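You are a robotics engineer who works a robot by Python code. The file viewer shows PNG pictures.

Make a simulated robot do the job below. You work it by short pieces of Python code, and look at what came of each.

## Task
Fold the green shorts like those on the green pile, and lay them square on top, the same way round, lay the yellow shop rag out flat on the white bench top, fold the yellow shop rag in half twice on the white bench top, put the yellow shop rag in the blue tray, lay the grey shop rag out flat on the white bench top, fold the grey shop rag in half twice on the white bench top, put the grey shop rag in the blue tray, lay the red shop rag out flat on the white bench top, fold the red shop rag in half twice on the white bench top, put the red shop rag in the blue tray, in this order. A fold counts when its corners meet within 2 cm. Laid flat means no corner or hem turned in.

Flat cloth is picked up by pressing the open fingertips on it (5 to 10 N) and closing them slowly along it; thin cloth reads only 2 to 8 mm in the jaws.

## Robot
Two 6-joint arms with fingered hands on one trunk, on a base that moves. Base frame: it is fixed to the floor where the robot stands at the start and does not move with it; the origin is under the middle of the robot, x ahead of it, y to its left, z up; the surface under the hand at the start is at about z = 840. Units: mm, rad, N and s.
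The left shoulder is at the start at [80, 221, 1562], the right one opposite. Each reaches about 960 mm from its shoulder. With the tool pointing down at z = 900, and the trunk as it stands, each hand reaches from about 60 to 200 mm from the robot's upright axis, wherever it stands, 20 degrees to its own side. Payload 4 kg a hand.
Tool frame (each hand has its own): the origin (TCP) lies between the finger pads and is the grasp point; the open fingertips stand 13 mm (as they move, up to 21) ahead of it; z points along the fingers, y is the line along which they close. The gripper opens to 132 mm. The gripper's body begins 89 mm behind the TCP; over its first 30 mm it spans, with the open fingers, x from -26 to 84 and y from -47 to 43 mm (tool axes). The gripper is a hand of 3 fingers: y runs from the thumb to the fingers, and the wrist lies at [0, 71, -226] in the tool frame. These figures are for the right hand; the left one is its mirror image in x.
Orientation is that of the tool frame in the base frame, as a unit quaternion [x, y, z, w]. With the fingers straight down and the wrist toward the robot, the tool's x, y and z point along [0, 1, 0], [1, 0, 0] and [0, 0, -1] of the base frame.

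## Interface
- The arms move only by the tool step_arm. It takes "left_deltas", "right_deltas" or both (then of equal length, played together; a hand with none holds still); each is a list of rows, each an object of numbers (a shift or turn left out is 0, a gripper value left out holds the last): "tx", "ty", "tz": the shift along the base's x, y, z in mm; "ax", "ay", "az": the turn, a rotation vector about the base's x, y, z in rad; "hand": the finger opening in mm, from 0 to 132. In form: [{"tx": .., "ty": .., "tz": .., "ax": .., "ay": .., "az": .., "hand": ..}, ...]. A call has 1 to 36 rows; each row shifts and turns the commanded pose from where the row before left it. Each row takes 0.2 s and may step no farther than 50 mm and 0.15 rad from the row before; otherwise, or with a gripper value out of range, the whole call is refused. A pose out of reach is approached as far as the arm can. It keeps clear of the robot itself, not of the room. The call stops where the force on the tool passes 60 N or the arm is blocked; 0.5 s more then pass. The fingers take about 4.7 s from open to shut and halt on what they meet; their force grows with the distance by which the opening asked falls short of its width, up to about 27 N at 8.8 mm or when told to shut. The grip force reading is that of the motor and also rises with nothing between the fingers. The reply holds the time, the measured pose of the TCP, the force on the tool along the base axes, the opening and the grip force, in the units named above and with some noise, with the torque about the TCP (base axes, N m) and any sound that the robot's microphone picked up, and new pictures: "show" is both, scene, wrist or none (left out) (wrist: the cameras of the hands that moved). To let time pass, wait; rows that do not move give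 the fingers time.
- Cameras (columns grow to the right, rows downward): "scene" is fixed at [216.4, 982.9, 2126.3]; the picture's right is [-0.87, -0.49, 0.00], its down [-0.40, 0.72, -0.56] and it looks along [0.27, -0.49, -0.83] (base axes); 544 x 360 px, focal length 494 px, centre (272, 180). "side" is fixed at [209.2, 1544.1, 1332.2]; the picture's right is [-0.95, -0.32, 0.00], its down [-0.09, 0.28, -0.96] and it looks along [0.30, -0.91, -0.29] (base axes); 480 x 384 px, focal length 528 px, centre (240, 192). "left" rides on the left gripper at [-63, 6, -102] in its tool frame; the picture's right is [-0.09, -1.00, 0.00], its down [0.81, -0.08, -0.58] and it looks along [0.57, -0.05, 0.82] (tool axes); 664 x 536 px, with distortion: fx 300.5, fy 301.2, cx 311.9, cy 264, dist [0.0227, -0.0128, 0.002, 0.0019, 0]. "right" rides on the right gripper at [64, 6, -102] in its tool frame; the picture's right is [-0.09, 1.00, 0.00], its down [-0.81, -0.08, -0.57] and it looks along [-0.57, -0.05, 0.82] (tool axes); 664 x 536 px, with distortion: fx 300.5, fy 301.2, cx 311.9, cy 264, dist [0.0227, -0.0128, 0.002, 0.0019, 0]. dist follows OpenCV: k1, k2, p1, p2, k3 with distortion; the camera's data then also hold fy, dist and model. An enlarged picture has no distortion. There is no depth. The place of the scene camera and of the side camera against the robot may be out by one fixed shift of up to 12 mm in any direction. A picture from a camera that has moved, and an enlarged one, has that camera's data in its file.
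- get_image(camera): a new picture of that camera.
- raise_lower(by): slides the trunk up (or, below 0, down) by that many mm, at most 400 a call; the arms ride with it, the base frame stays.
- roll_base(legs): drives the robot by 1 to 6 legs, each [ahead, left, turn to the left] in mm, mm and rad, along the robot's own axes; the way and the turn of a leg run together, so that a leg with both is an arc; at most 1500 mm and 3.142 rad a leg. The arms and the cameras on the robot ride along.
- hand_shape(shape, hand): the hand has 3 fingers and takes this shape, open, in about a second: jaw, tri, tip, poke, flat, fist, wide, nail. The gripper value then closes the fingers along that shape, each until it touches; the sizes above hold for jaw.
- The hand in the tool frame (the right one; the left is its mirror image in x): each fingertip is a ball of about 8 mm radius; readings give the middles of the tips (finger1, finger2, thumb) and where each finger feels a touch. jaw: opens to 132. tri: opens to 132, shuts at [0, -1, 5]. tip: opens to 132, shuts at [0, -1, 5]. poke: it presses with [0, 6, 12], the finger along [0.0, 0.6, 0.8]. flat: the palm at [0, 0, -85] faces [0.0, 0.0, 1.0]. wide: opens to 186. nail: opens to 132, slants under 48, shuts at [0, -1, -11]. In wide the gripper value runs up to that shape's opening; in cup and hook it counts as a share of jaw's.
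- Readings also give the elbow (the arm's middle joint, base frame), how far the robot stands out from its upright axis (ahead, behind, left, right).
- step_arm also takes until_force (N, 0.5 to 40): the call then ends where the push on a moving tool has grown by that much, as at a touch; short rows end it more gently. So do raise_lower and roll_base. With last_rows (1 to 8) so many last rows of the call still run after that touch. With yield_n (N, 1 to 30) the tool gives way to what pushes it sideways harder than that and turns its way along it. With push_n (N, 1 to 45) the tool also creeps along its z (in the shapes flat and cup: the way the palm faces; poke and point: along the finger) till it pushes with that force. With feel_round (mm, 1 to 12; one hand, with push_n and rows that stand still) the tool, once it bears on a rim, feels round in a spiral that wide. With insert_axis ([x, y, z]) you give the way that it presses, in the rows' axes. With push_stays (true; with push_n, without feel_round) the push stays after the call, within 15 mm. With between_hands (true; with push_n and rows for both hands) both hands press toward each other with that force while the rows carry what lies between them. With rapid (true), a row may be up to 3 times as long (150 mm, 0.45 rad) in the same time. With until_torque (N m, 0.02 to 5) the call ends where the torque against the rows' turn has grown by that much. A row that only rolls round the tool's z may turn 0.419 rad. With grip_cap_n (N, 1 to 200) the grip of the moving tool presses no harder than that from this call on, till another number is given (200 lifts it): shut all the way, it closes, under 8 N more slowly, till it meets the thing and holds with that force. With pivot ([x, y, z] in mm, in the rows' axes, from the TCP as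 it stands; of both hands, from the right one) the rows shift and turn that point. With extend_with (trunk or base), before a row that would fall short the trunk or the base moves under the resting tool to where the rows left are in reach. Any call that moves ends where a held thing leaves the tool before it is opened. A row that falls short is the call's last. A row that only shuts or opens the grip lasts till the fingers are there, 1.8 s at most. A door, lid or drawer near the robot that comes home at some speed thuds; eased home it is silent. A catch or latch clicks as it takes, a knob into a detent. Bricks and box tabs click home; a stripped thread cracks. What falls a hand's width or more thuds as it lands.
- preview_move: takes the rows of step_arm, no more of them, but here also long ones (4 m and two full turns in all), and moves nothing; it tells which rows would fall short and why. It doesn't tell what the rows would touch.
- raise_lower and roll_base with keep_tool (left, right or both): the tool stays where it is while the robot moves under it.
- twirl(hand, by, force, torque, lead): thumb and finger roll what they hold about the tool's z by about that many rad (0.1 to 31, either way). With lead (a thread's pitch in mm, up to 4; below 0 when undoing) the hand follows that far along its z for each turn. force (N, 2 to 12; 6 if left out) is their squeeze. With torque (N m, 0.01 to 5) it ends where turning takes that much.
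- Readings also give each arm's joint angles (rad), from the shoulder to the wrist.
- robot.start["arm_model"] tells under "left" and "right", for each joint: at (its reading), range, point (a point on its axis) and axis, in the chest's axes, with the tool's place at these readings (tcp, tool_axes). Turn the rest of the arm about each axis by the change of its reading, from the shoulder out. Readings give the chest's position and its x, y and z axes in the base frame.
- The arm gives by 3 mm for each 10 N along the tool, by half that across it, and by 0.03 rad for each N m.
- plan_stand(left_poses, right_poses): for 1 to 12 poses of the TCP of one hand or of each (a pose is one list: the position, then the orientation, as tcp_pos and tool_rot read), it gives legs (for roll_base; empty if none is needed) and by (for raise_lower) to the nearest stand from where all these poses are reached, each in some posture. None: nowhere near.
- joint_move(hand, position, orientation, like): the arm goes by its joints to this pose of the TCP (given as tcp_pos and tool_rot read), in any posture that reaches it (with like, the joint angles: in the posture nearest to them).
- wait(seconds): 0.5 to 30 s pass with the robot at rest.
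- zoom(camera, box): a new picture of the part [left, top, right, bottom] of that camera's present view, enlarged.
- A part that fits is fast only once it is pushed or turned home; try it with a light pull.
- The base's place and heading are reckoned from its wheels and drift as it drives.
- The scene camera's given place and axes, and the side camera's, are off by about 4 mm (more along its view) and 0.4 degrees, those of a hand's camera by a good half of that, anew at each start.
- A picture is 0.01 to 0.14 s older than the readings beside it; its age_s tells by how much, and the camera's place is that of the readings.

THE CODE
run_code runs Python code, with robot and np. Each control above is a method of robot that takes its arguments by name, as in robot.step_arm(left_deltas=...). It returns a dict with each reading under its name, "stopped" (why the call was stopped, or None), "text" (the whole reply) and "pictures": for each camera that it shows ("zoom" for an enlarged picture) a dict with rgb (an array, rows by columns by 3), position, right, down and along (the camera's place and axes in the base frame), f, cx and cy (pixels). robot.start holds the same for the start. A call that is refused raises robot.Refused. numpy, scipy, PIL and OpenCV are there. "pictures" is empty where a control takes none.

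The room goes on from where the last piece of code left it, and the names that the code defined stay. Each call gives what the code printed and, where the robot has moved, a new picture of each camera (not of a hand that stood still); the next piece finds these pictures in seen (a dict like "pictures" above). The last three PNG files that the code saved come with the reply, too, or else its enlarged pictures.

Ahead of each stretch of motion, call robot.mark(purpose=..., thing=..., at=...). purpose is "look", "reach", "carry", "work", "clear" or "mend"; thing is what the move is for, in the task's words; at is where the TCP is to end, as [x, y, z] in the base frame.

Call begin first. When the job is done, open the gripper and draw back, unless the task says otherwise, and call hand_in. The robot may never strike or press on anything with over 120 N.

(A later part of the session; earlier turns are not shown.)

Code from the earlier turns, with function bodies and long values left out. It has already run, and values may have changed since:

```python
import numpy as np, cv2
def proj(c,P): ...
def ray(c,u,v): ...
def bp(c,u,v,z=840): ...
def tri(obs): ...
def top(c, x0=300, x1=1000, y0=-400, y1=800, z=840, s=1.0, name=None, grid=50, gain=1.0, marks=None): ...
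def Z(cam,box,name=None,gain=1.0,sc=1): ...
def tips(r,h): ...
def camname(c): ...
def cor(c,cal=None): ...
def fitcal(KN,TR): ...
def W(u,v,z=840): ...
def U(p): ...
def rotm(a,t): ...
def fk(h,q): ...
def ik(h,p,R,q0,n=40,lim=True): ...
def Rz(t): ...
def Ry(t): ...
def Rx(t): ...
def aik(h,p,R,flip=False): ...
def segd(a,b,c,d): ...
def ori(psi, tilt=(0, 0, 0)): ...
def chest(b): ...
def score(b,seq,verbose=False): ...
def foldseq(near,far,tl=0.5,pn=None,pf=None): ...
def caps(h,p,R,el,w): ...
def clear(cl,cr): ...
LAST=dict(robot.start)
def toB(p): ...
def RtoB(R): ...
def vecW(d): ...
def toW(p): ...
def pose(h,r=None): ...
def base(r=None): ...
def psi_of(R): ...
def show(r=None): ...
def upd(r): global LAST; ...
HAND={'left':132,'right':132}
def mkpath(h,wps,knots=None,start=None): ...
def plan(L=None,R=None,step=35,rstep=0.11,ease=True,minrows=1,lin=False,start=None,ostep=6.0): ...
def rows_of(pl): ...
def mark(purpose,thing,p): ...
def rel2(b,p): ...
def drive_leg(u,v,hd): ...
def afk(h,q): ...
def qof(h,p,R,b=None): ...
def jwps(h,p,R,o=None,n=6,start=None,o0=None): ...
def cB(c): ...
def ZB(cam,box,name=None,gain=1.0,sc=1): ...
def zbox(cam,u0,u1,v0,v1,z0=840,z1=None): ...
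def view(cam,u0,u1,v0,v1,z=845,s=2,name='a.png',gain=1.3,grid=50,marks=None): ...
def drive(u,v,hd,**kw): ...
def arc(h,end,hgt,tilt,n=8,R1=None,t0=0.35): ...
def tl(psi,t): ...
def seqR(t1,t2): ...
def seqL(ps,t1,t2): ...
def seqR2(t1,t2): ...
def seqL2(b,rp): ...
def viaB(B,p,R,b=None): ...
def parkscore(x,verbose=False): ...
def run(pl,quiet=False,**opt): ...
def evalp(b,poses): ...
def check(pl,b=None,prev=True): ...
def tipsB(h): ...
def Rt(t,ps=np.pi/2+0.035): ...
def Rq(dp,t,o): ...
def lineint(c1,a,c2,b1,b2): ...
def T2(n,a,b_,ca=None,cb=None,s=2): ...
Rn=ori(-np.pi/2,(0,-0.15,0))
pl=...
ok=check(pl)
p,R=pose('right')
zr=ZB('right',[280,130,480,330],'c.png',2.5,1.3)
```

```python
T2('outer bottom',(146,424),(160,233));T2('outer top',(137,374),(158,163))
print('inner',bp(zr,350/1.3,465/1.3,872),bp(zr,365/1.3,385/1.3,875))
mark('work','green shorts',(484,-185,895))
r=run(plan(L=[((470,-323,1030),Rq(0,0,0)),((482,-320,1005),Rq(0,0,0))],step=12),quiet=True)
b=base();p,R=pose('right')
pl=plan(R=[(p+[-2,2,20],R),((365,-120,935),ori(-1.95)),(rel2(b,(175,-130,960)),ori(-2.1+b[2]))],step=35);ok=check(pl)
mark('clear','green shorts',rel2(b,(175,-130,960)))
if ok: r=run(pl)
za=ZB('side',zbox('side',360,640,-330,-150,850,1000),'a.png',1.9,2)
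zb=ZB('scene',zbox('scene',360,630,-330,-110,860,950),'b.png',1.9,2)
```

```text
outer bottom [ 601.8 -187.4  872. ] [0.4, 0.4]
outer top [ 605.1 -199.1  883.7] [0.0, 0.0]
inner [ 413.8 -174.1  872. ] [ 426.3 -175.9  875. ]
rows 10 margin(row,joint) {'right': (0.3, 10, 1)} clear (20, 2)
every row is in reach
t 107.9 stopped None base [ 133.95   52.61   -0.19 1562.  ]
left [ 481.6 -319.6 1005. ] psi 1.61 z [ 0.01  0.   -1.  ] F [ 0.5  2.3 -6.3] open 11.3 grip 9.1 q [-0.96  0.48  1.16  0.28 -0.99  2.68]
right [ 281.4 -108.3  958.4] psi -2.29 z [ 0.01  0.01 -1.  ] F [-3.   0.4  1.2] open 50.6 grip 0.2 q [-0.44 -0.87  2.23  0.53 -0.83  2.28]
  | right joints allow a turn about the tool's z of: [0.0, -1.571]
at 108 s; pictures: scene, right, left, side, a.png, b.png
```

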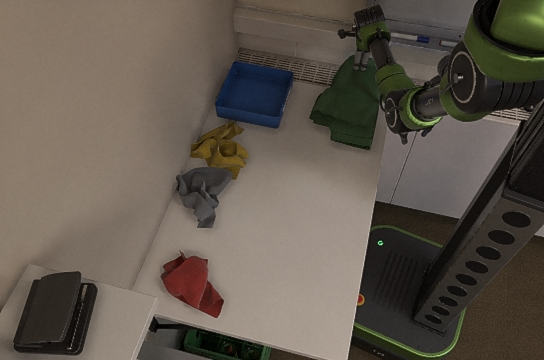

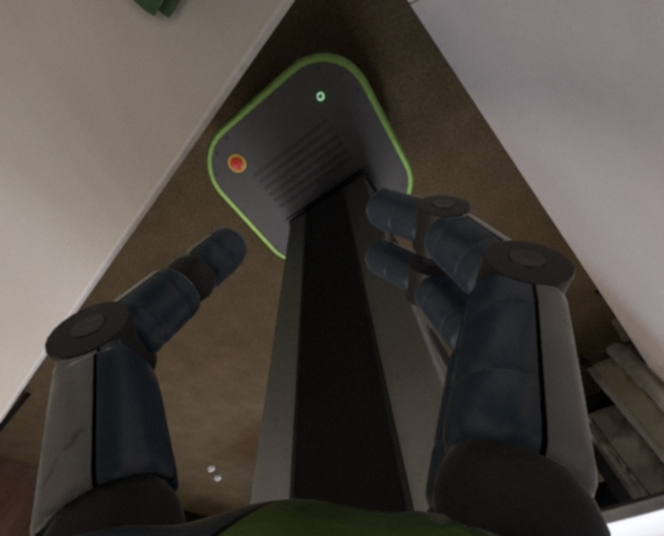

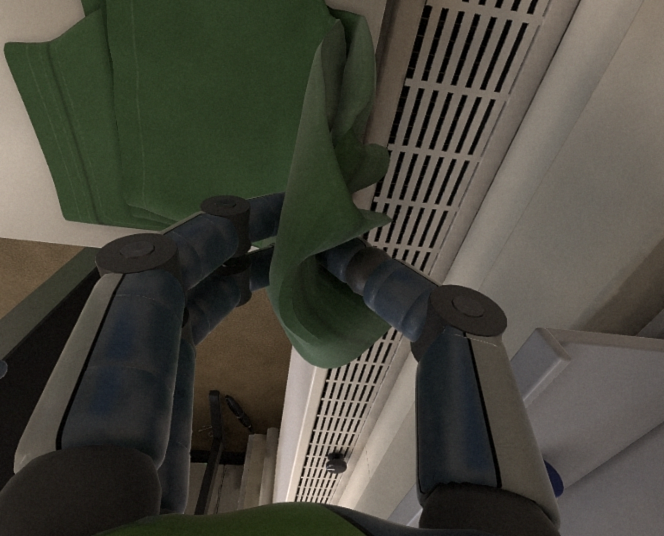

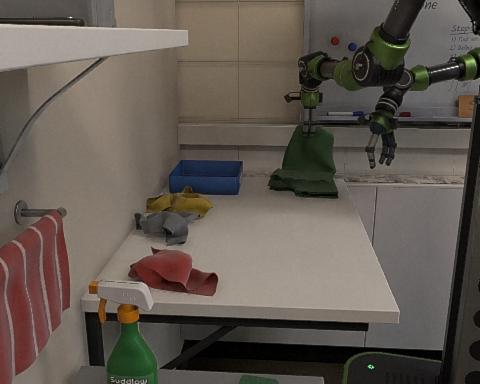

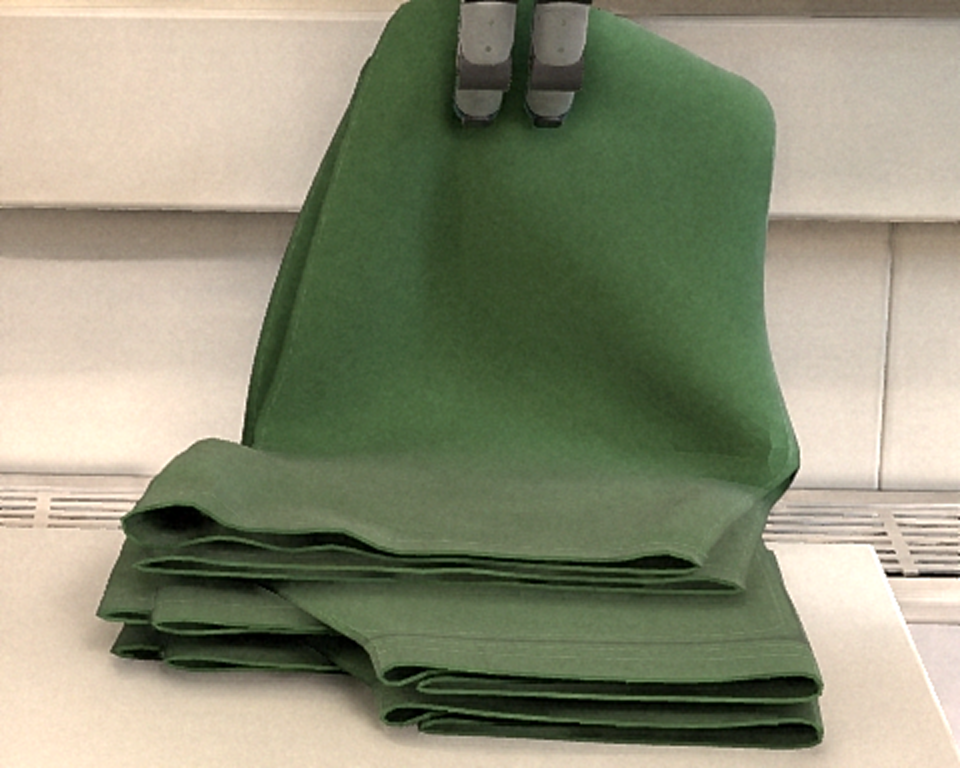

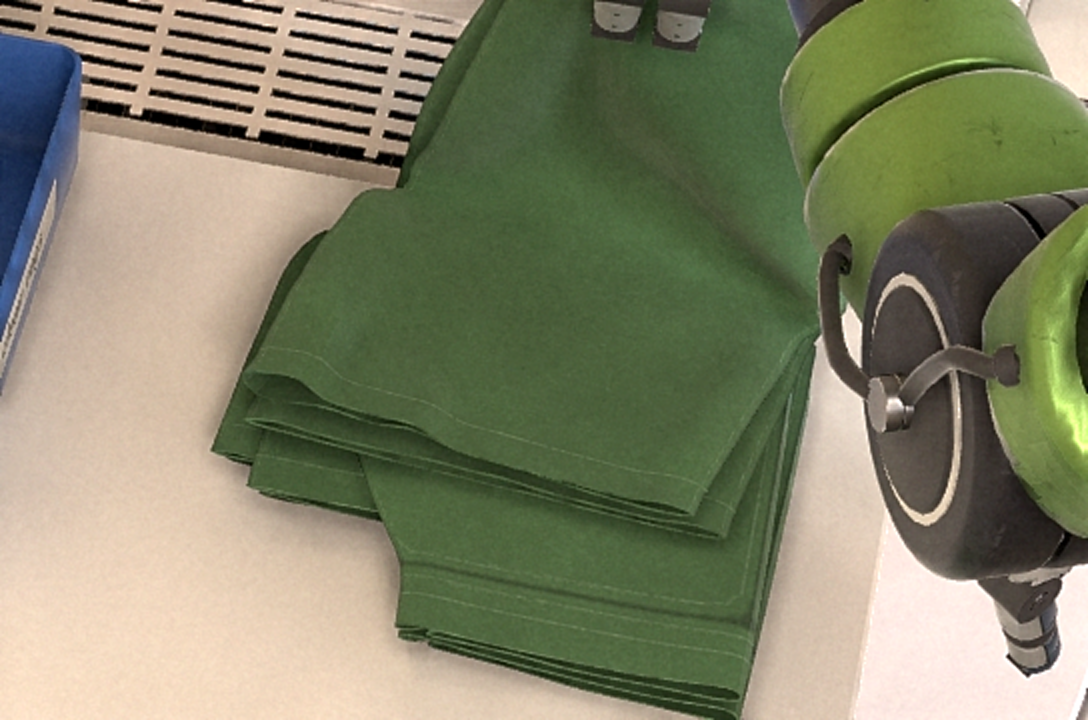

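```python
L=[((483,-300,983),Rq(0,-0.1,0)),((484,-252,942),Rq(0,-0.35,0)),((484,-196,906),Rq(0,-0.65,0))]
pl=plan(L,step=16,rstep=0.08);check(pl,prev=False)
mark('work','green shorts',(484,-196,906))
r=run(pl)
za=ZB('side',zbox('side',360,640,-330,-100,850,950),'a.png',1.9,2)
zb=ZB('scene',zbox('scene',360,630,-330,-100,860,920),'b.png',1.9,2)
top(cB(seen['left']),340,680,-360,-60,z=885,s=3,name='c.png',gain=1.9)
```

```text
rows 12 margin(row,joint) {'left': (0.33, 0, 5)} clear (83, 2)
t 111.6 stopped None base [ 133.79   54.     -0.19 1562.  ]
left [ 484.1 -196.3  906.1] psi 1.61 z [-0.   -0.61 -0.8 ] F [-0.4  1.7 -5.6] open 11.3 grip 9.2 q [-0.66 -0.02  1.26  1.61 -0.68  1.36]
right [ 281.7 -107.6  958.1] psi -2.29 z [ 0.01  0.01 -1.  ] F [-3.1  0.4  1. ] open 50.6 grip 0.1 q [-0.43 -0.87  2.23  0.53 -0.83  2.27]
  | left joints allow a turn about the tool's z of: [5.236, -0.524]
at 112 s; pictures: scene, left, side, a.png, b.png, c.png
```

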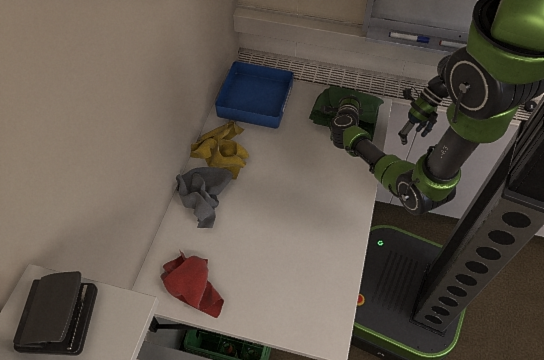

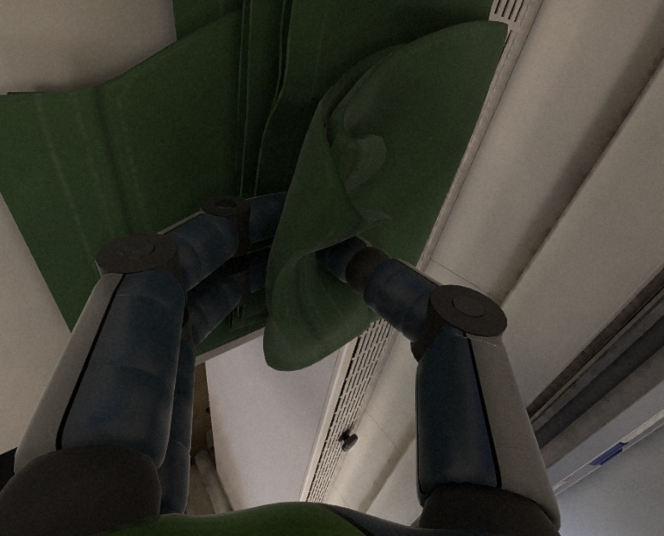

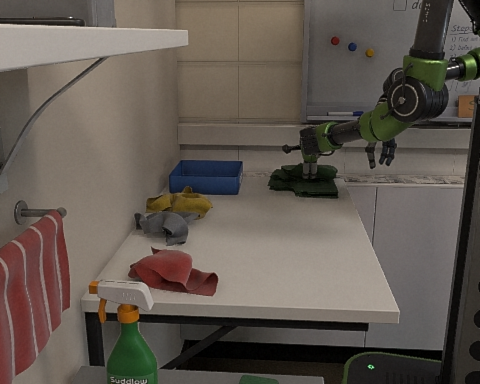

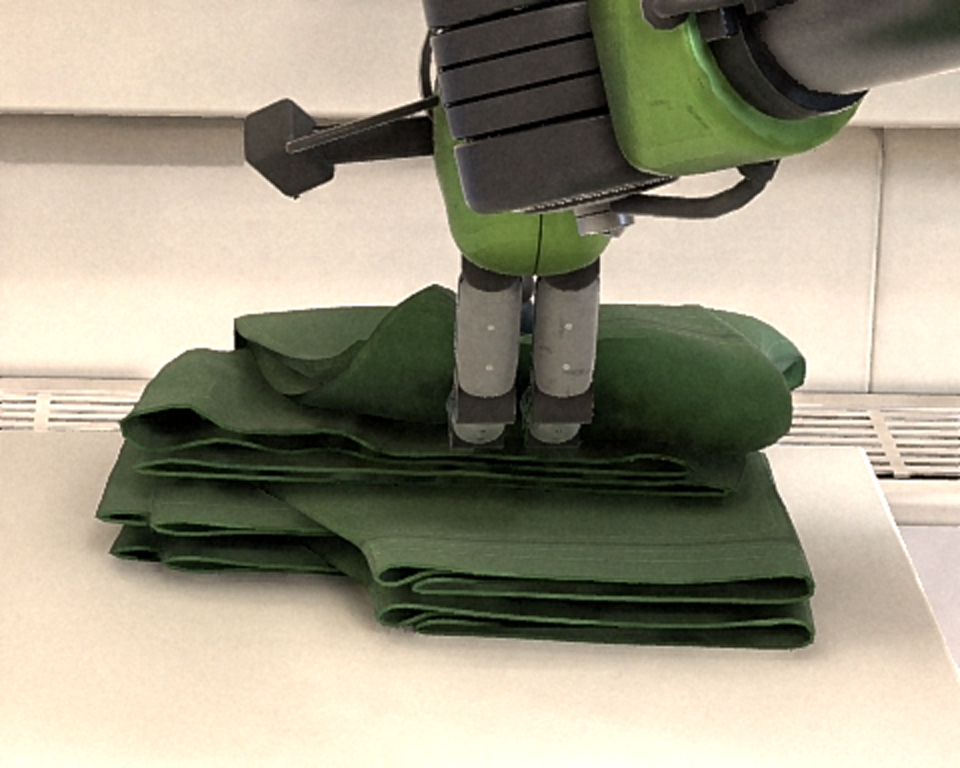

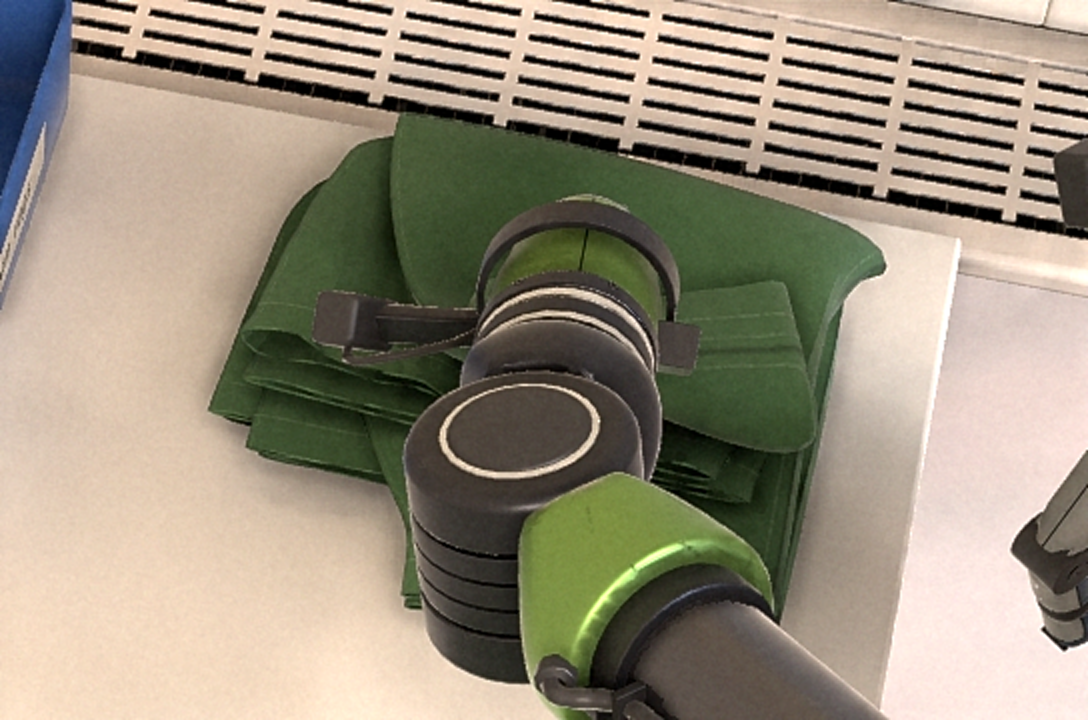

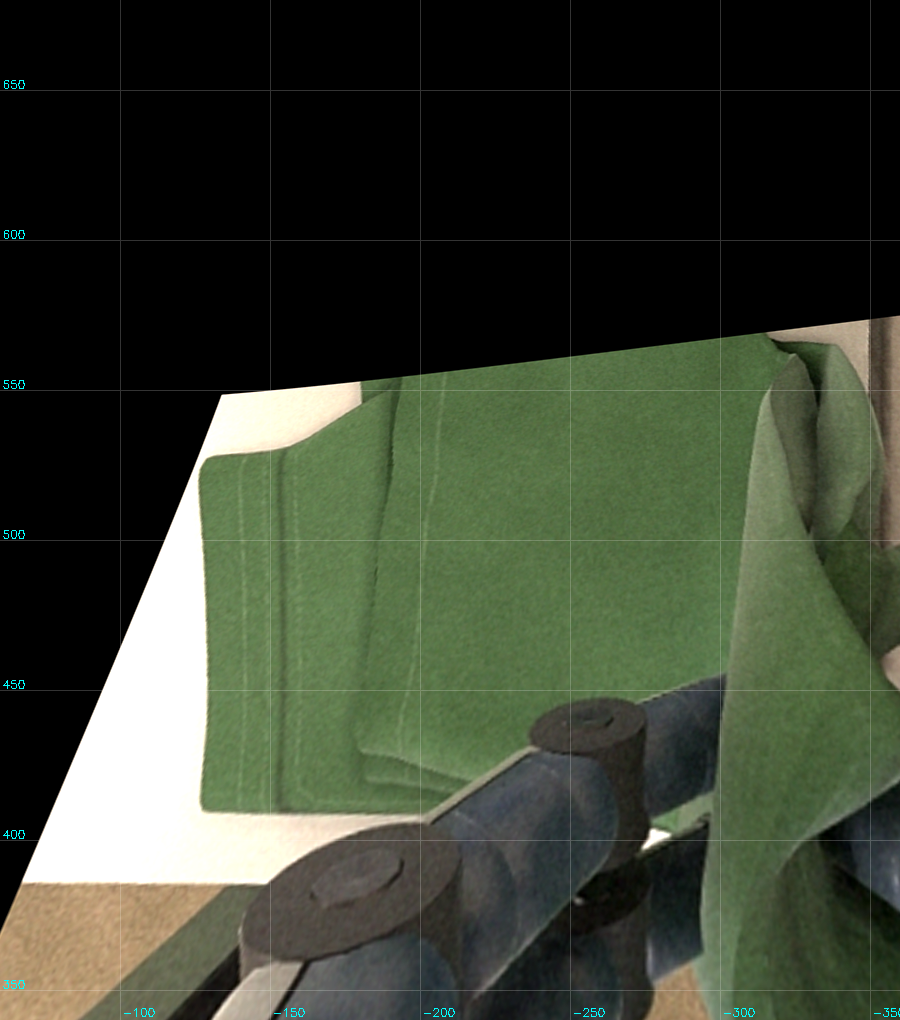

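```python
T2('fold out',(236,318),(400,113));T2('fold in',(804,362),(885,265));T2('waist spine',(700,306),(781,281));T2('top outer',(120,422),(242,333));T2('bot outer',(131,468),(243,381));T2('pile waist',(378,573),(403,593))
top(zb,340,680,-360,-60,z=890,s=3,name='a.png',gain=1.9)
```

```text
fold out [ 569.3 -316.8  890.2] [0.2, 0.2]
fold in [ 380.6 -288.9  886.1] [0.3, 0.3]
waist spine [ 419.1 -243.8  915.5] [1.5, 1.5]
top outer [ 606.  -197.9  885.1] [0.4, 0.4]
bot outer [ 602.2 -185.2  873.5] [0.4, 0.4]
pile waist [ 526.5 -109.9  863.5] [0.0, 0.0]
at 112 s; pictures: a.png
```

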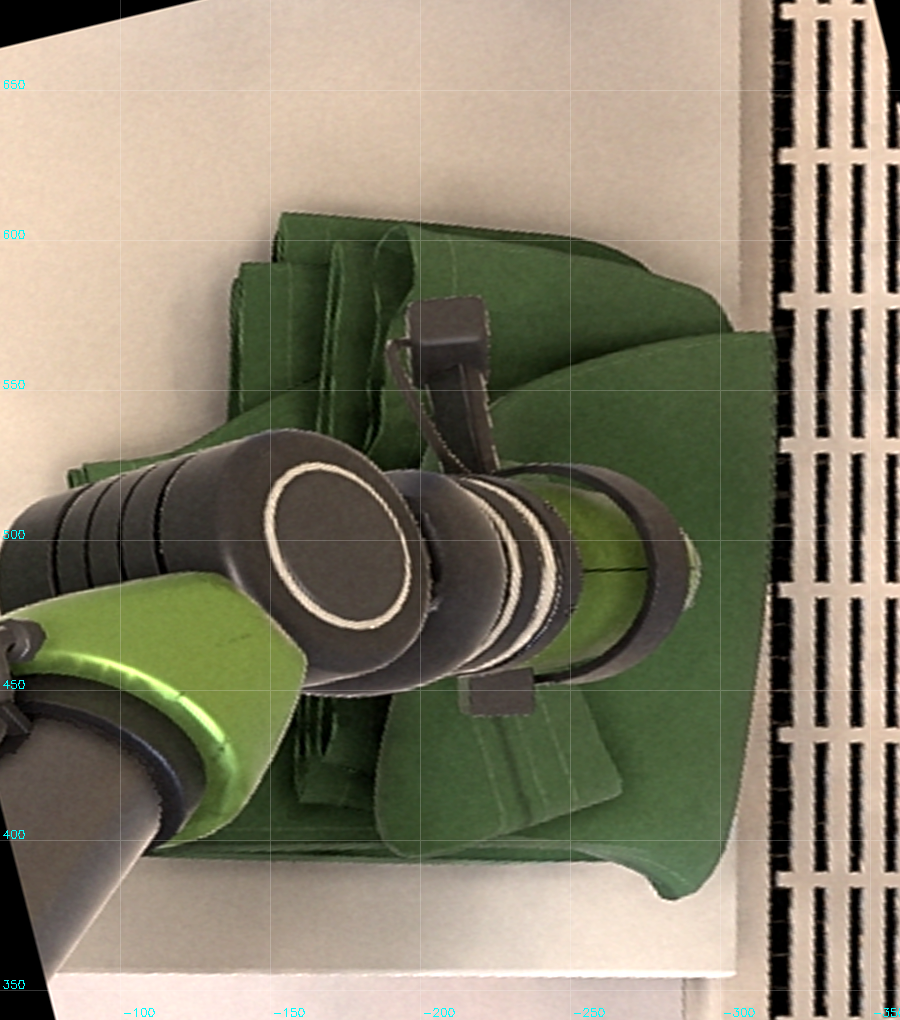

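```python
Rr=Rq(0.04,-0.65,0)
r=run(plan([((483,-180,907),Rr)],step=6,ease=False),quiet=True)
p,R=pose('left');HAND['left']=11
mark('clear','green shorts',p+[0,60,40])
pl=plan([(p-R[:,1]*27+[0,0,2],R,70)],step=20,ostep=6,ease=False,lin=True)
r=run(pl)
za=ZB('side',zbox('side',360,640,-330,-100,850,950),'a.png',1.9,2)
zb=ZB('scene',zbox('scene',360,630,-330,-100,860,920),'b.png',1.9,2)
```

```text
t 115.1 stopped None base [ 133.79   54.     -0.19 1562.  ]
left [ 484.6 -201.1  924.8] psi 1.67 z [ 0.  -0.6 -0.8] F [-0.9  2.2 -5.1] open 69.2 grip 0.0 q [-0.68 -0.03  1.35  1.54 -0.63  1.49]
right [ 281.8 -107.7  958.1] psi -2.29 z [ 0.01  0.01 -1.  ] F [-3.2  0.2  1.1] open 50.6 grip 0.1 q [-0.43 -0.87  2.23  0.53 -0.83  2.27]
  | left joints allow a turn about the tool's z of: [5.411, -0.524]
at 115 s; pictures: scene, left, side, a.png, b.png
```

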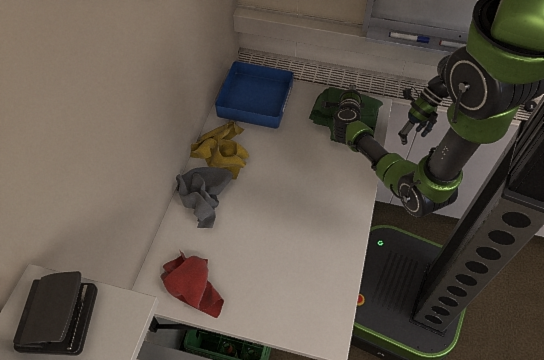

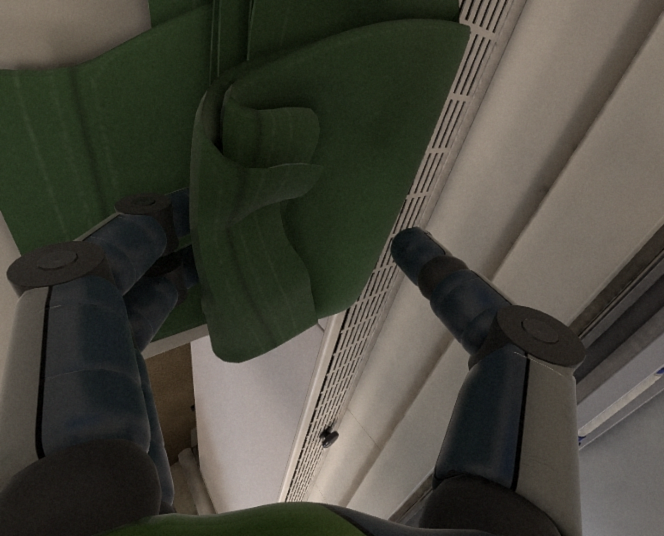

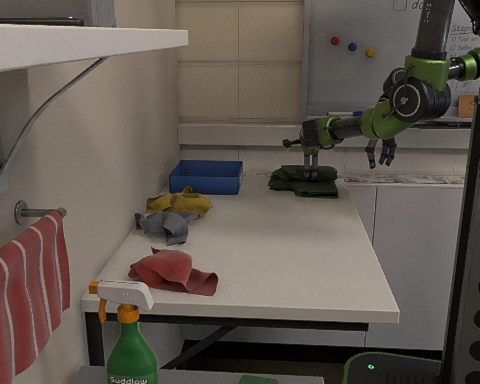

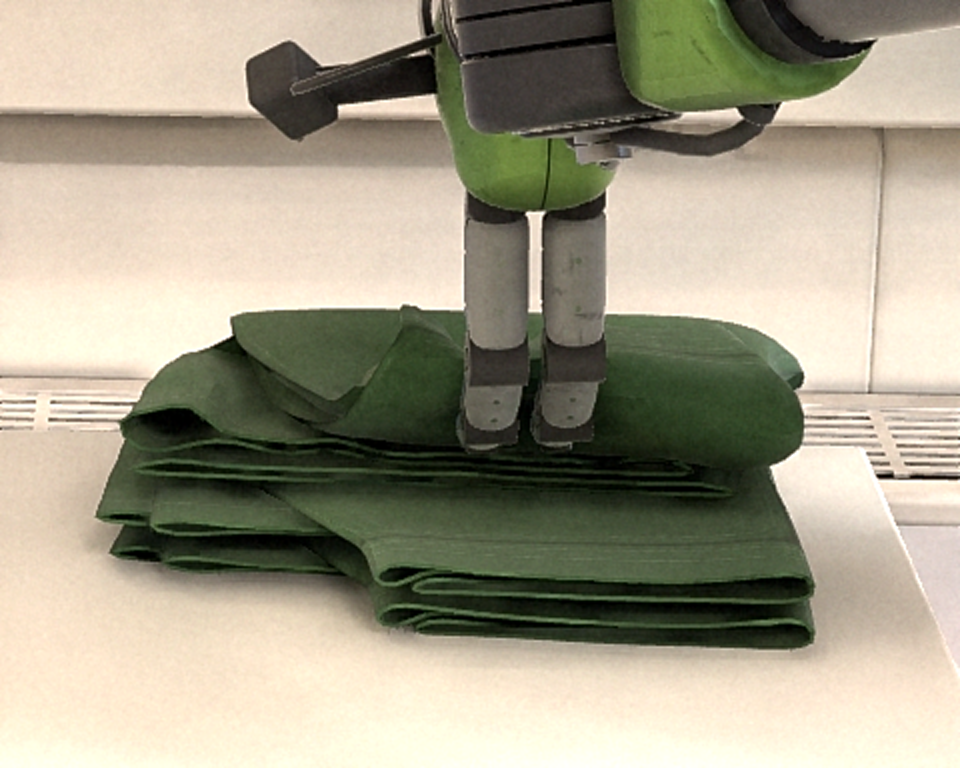

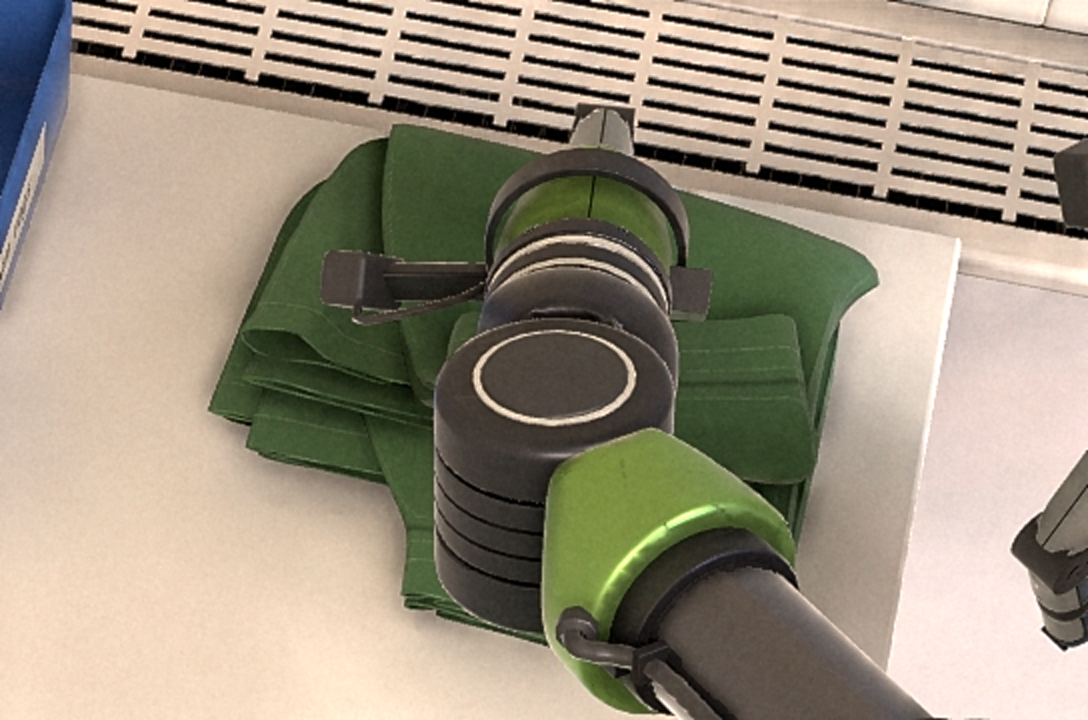

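```python
zl=ZB('left',[150,40,480,380],'a.png',2.4,1.6)
T2('waist spine',(735,322),(795,317));T2('fold out',(231,317),(391,124));T2('fold in',(803,368),(877,282))
print(tipsB('left'))
```

```text
waist spine [ 410.5 -228.6  914.4] [0.3, 0.3]
fold out [ 571.2 -307.7  892.8] [0.3, 0.3]
fold in [ 382.2 -279.2  886.6] [0.1, 0.1]
[[ 493.74335042 -169.59656276  895.04058705]
 [ 469.23699945 -171.29713831  896.3847616 ]
 [ 487.10338206 -238.38948808  947.73540887]]
at 115 s; pictures: a.png
```

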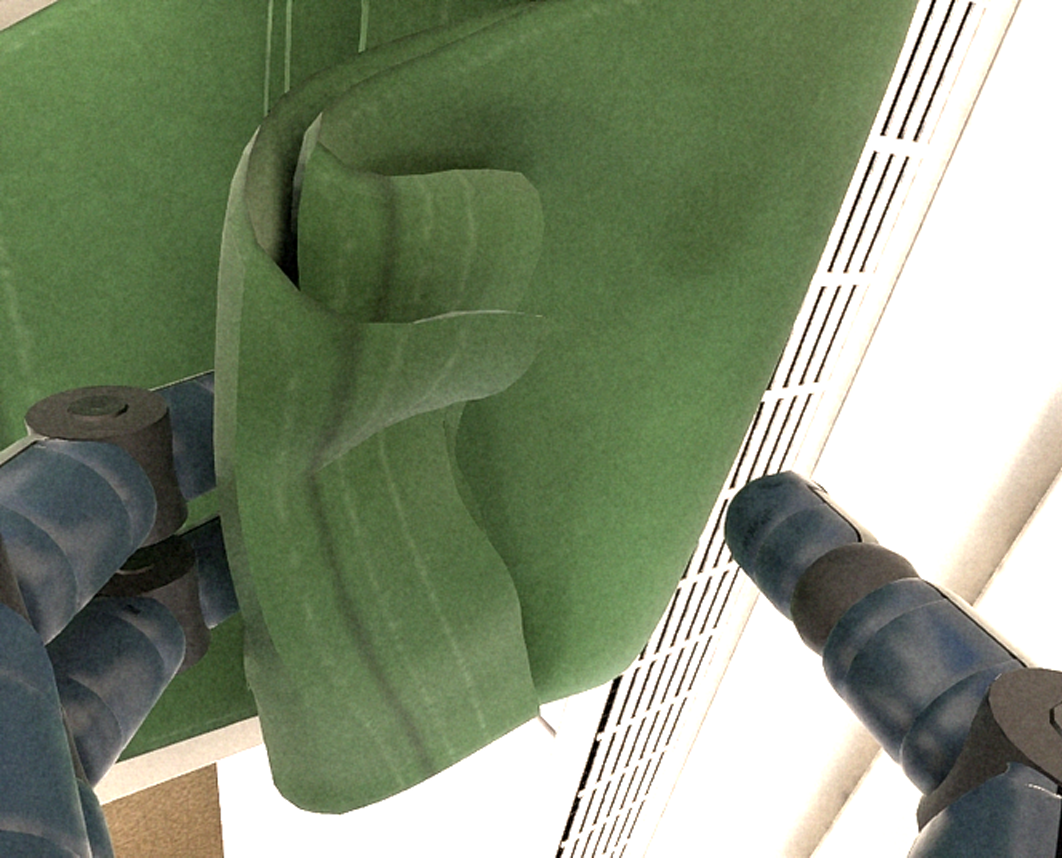

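```python
th=np.array(LAST['left_fingertips'][2])
def viaTip(p,R,tip): return (np.array(p,float)-R@tip,R)
Rw=Rq(0,0.45,0)
p,R=pose('left')
L=[(p+[0,16,22],Rq(0,-0.5,0)),viaTip((468,-250,945),Rq(0,0.1,0),th),viaTip((457,-258,912),Rw,th),viaTip((455,-245,901),Rw,th),viaTip((455,-222,900),Rw,th),viaTip((455,-205,906),Rw,th)]
pl=plan(L,step=14,rstep=0.13);check(pl,prev=False)
mark('work','green shorts',viaTip((455,-100,890),Rw,th)[0])
r=run(pl)
zl=ZB('left',[200,80,530,400],'a.png',2.4,1.6)
za=ZB('side',zbox('side',360,640,-330,-100,850,950),'b.png',1.9,2)
```

```text
rows 16 margin(row,joint) {'left': (0.23, 11, 5)} clear (55, 12)
t 118.8 stopped None base [ 133.83   53.37   -0.19 1562.  ]
left [ 454.2 -168.2  928.6] psi 1.61 z [-0.    0.44 -0.9 ] F [-1.5  2.1 -6.5] open 69.5 grip 0.0 q [-0.97  0.34  1.18  0.08 -1.28  2.75]
right [ 281.8 -108.   958. ] psi -2.29 z [ 0.01  0.01 -1.  ] F [-3.6  0.4  1.5] open 50.6 grip 0.1 q [-0.43 -0.87  2.23  0.53 -0.83  2.27]
  | left joints allow a turn about the tool's z of: [1.396, -0.175]
at 119 s; pictures: scene, left, side, a.png, b.png
```

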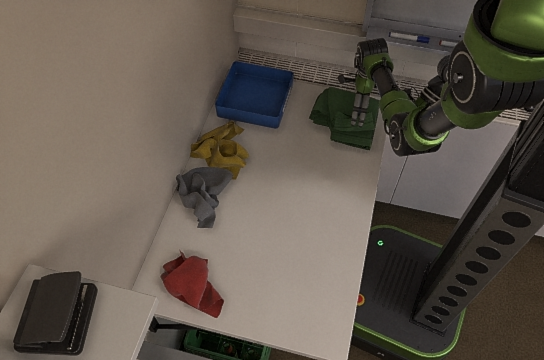

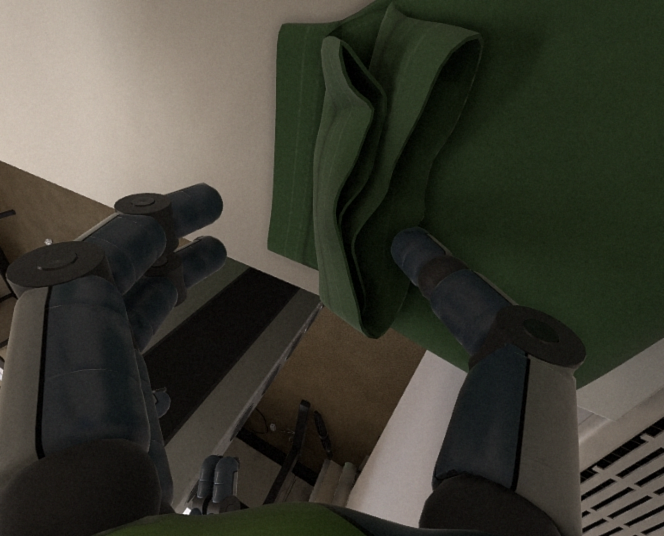

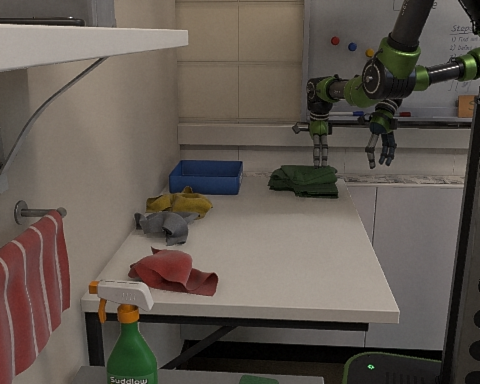

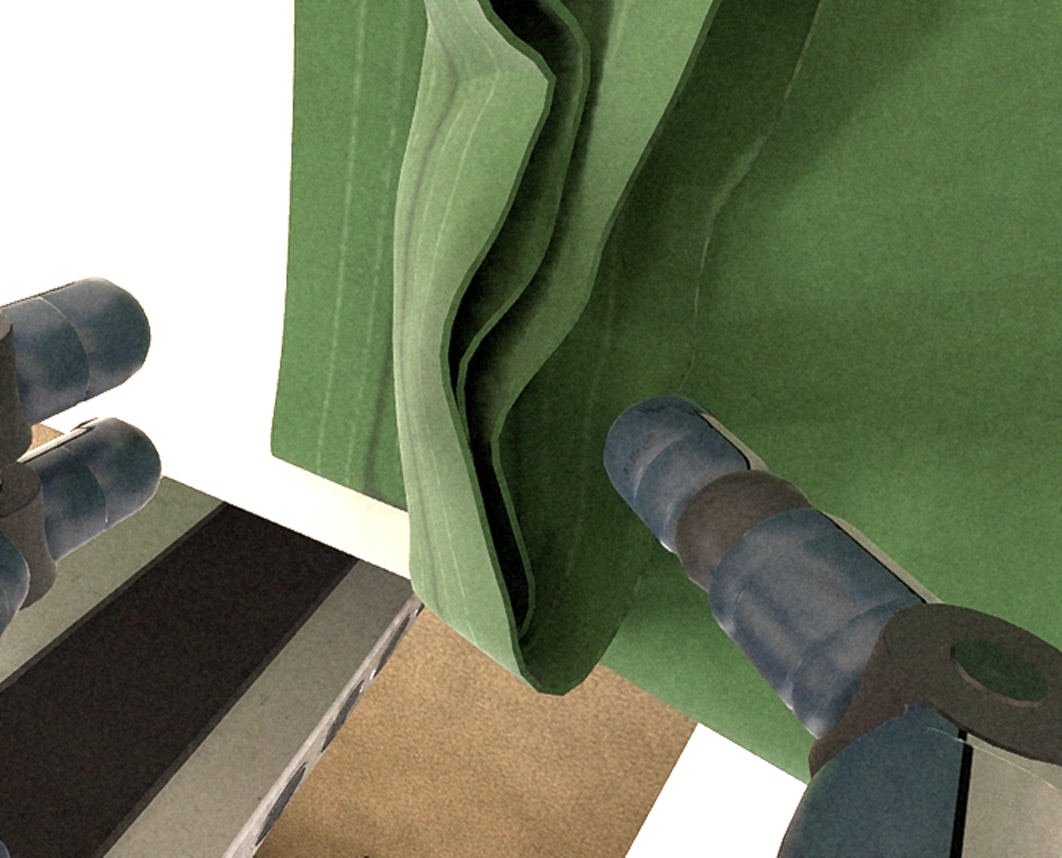

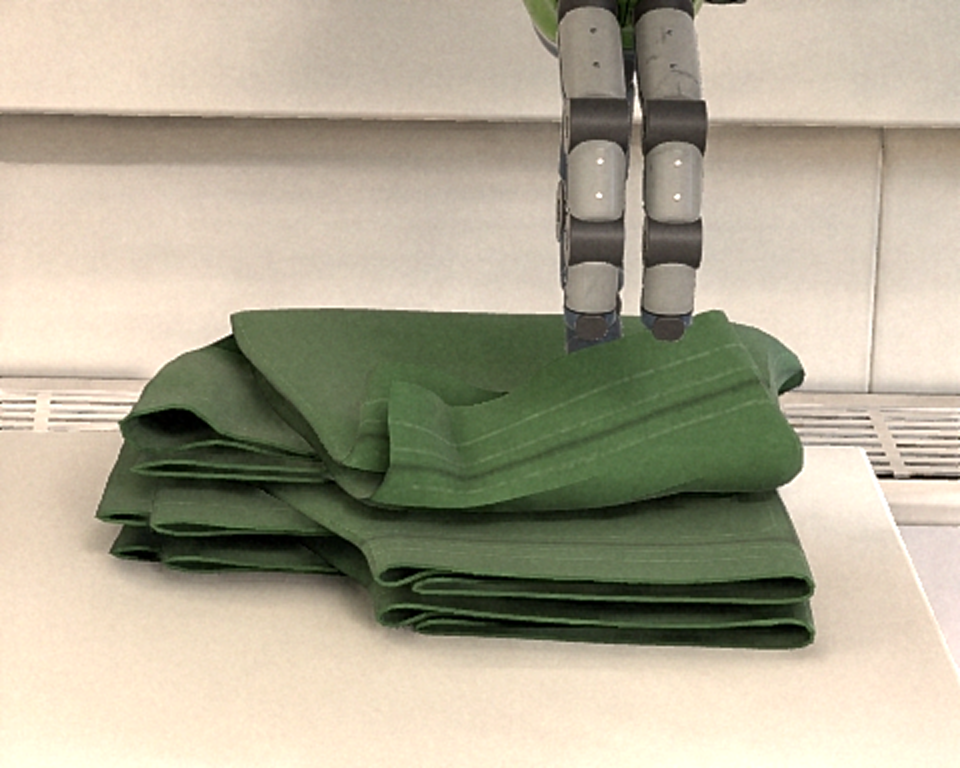

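```python
L=[viaTip((453,-182,910),Rw,th),viaTip((451,-158,906),Rw,th),viaTip((450,-138,895),Rw,th),viaTip((450,-126,885),Rw,th)]
pl=plan(L,step=10)
r=run(pl)
zl=ZB('left',[200,40,530,400],'a.png',2.4,1.6)
za=ZB('side',zbox('side',360,640,-330,-100,850,950),'b.png',1.9,2)
zb=ZB('scene',zbox('scene',360,630,-330,-100,860,920),'c.png',1.9,2)
```

```text
t 121.6 stopped None base [ 133.59   53.63   -0.19 1562.1 ]
left [449.  -88.4 909. ] psi 1.61 z [-0.    0.43 -0.9 ] F [-0.8  1.7 -4.2] open 69.2 grip 0.0 q [-0.91  0.12  1.41  0.09 -1.3   2.69]
right [ 281.6 -107.8  958.1] psi -2.29 z [ 0.01  0.01 -1.  ] F [-3.3  0.   1.2] open 50.6 grip 0.0 q [-0.43 -0.87  2.23  0.53 -0.83  2.27]
  | left joints allow a turn about the tool's z of: [1.571, -0.175]
at 122 s; pictures: scene, left, side, a.png, b.png, c.png
```

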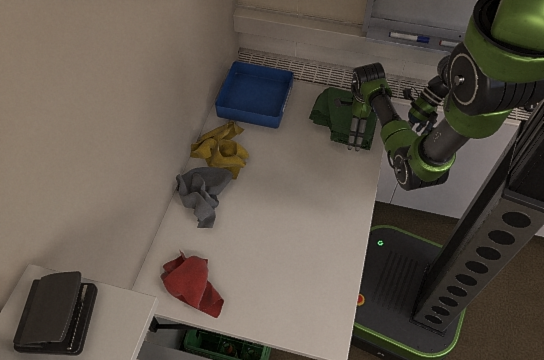

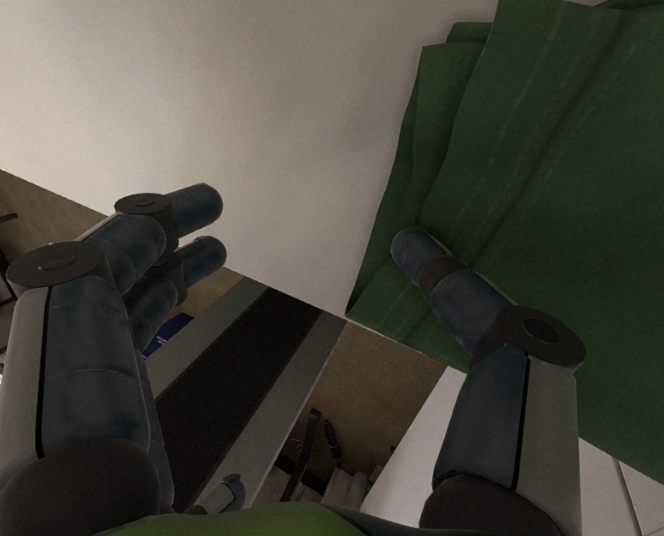

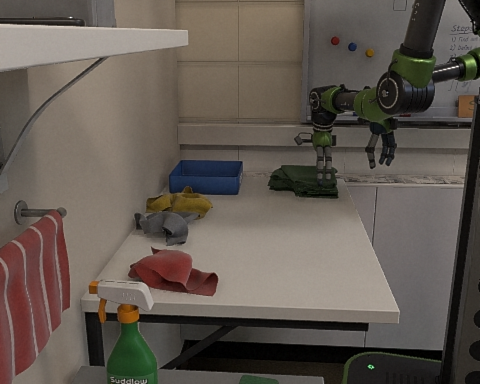

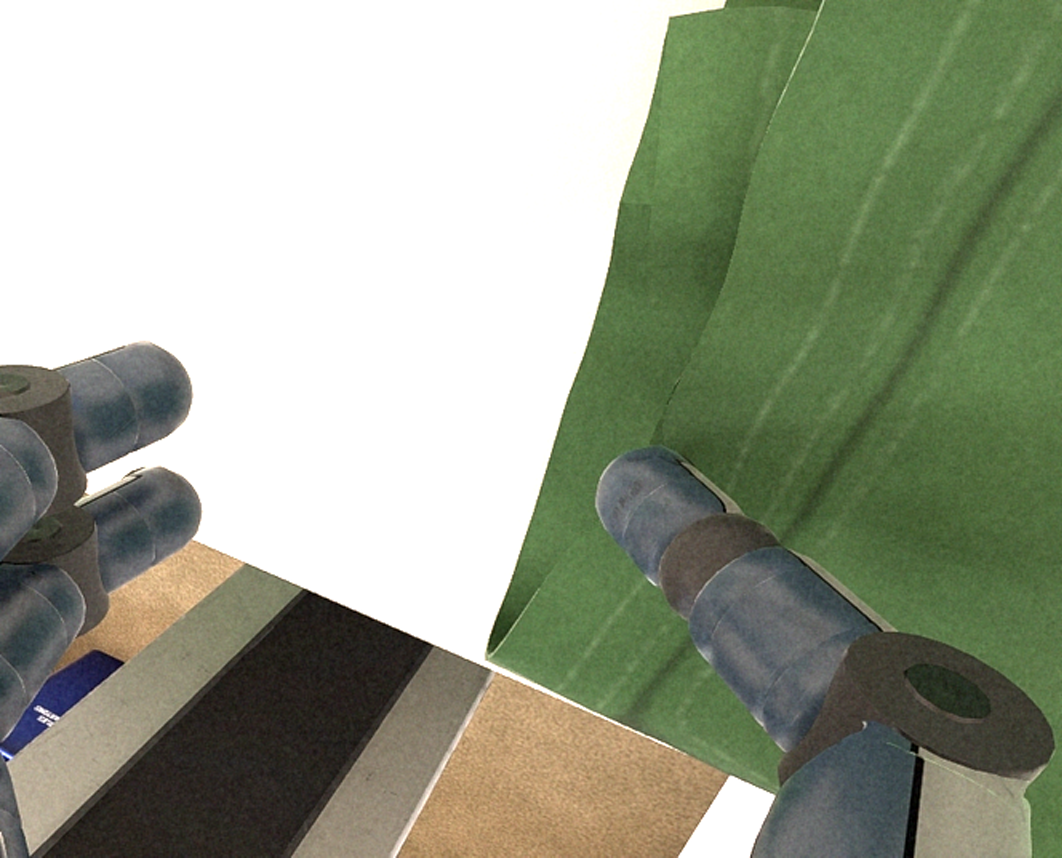

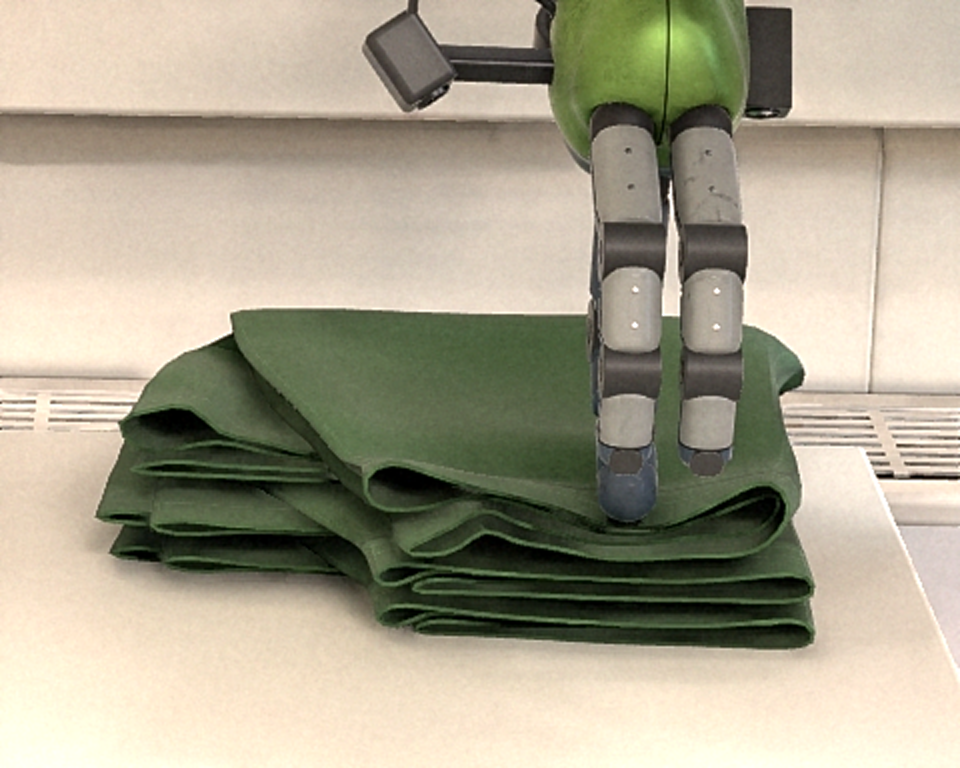

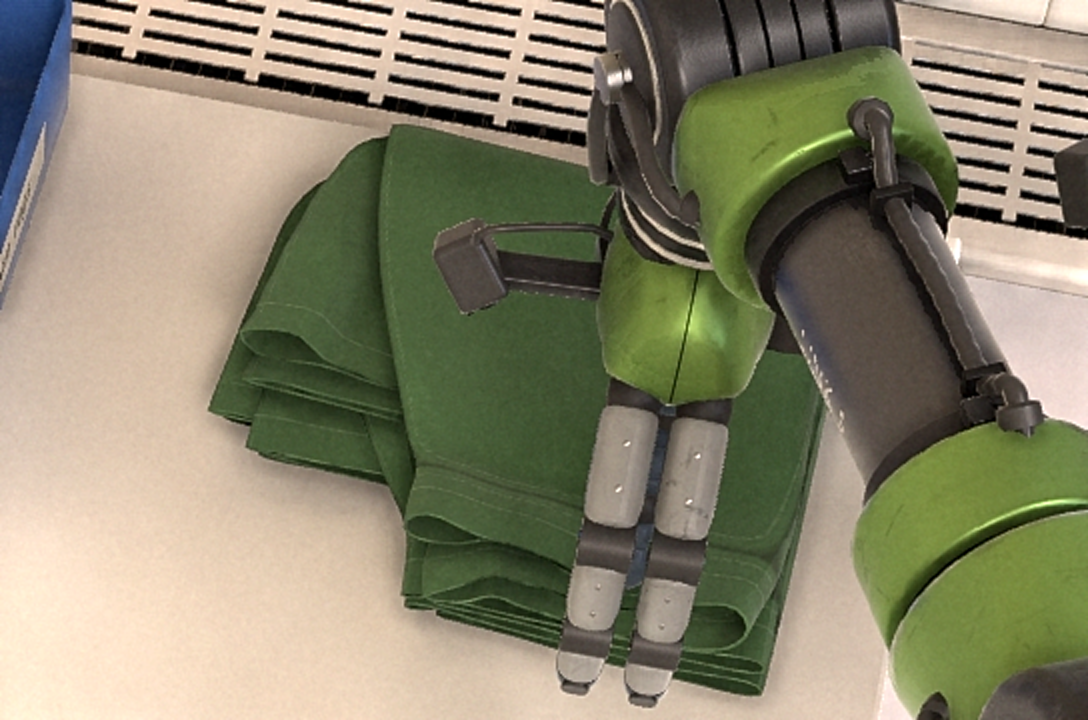

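```python
p,R=pose('left')
pl=plan([(p+[0,3,25],R),((490,-10,975),Rq(0,0.1,0))],step=25)
mark('clear','green shorts',(490,-10,975))
r=run(pl)
za=ZB('side',zbox('side',360,640,-330,-100,850,950),'b.png',1.9,2)
zb=ZB('scene',zbox('scene',360,630,-330,-100,860,920),'c.png',1.9,2)
zl=ZB('left',[330,0,664,330],'a.png',2.0,1.6)
```

```text
t 123.4 stopped None base [ 133.62   54.56   -0.19 1562.  ]
left [489.2  -9.5 974.6] psi 1.61 z [ 0.    0.1  -0.99] F [ 0.5  2.2 -6.4] open 70.2 grip 0.1 q [-0.56 -0.17  1.91  0.42 -1.31  2.34]
right [ 281.6 -107.3  958.2] psi -2.29 z [ 0.01  0.01 -1.  ] F [-2.8  0.5  1.3] open 50.6 grip 0.1 q [-0.43 -0.87  2.23  0.53 -0.83  2.27]
  | left joints allow a turn about the tool's z of: [1.047, -0.524]
at 123 s; pictures: scene, left, side, b.png, c.png, a.png
```

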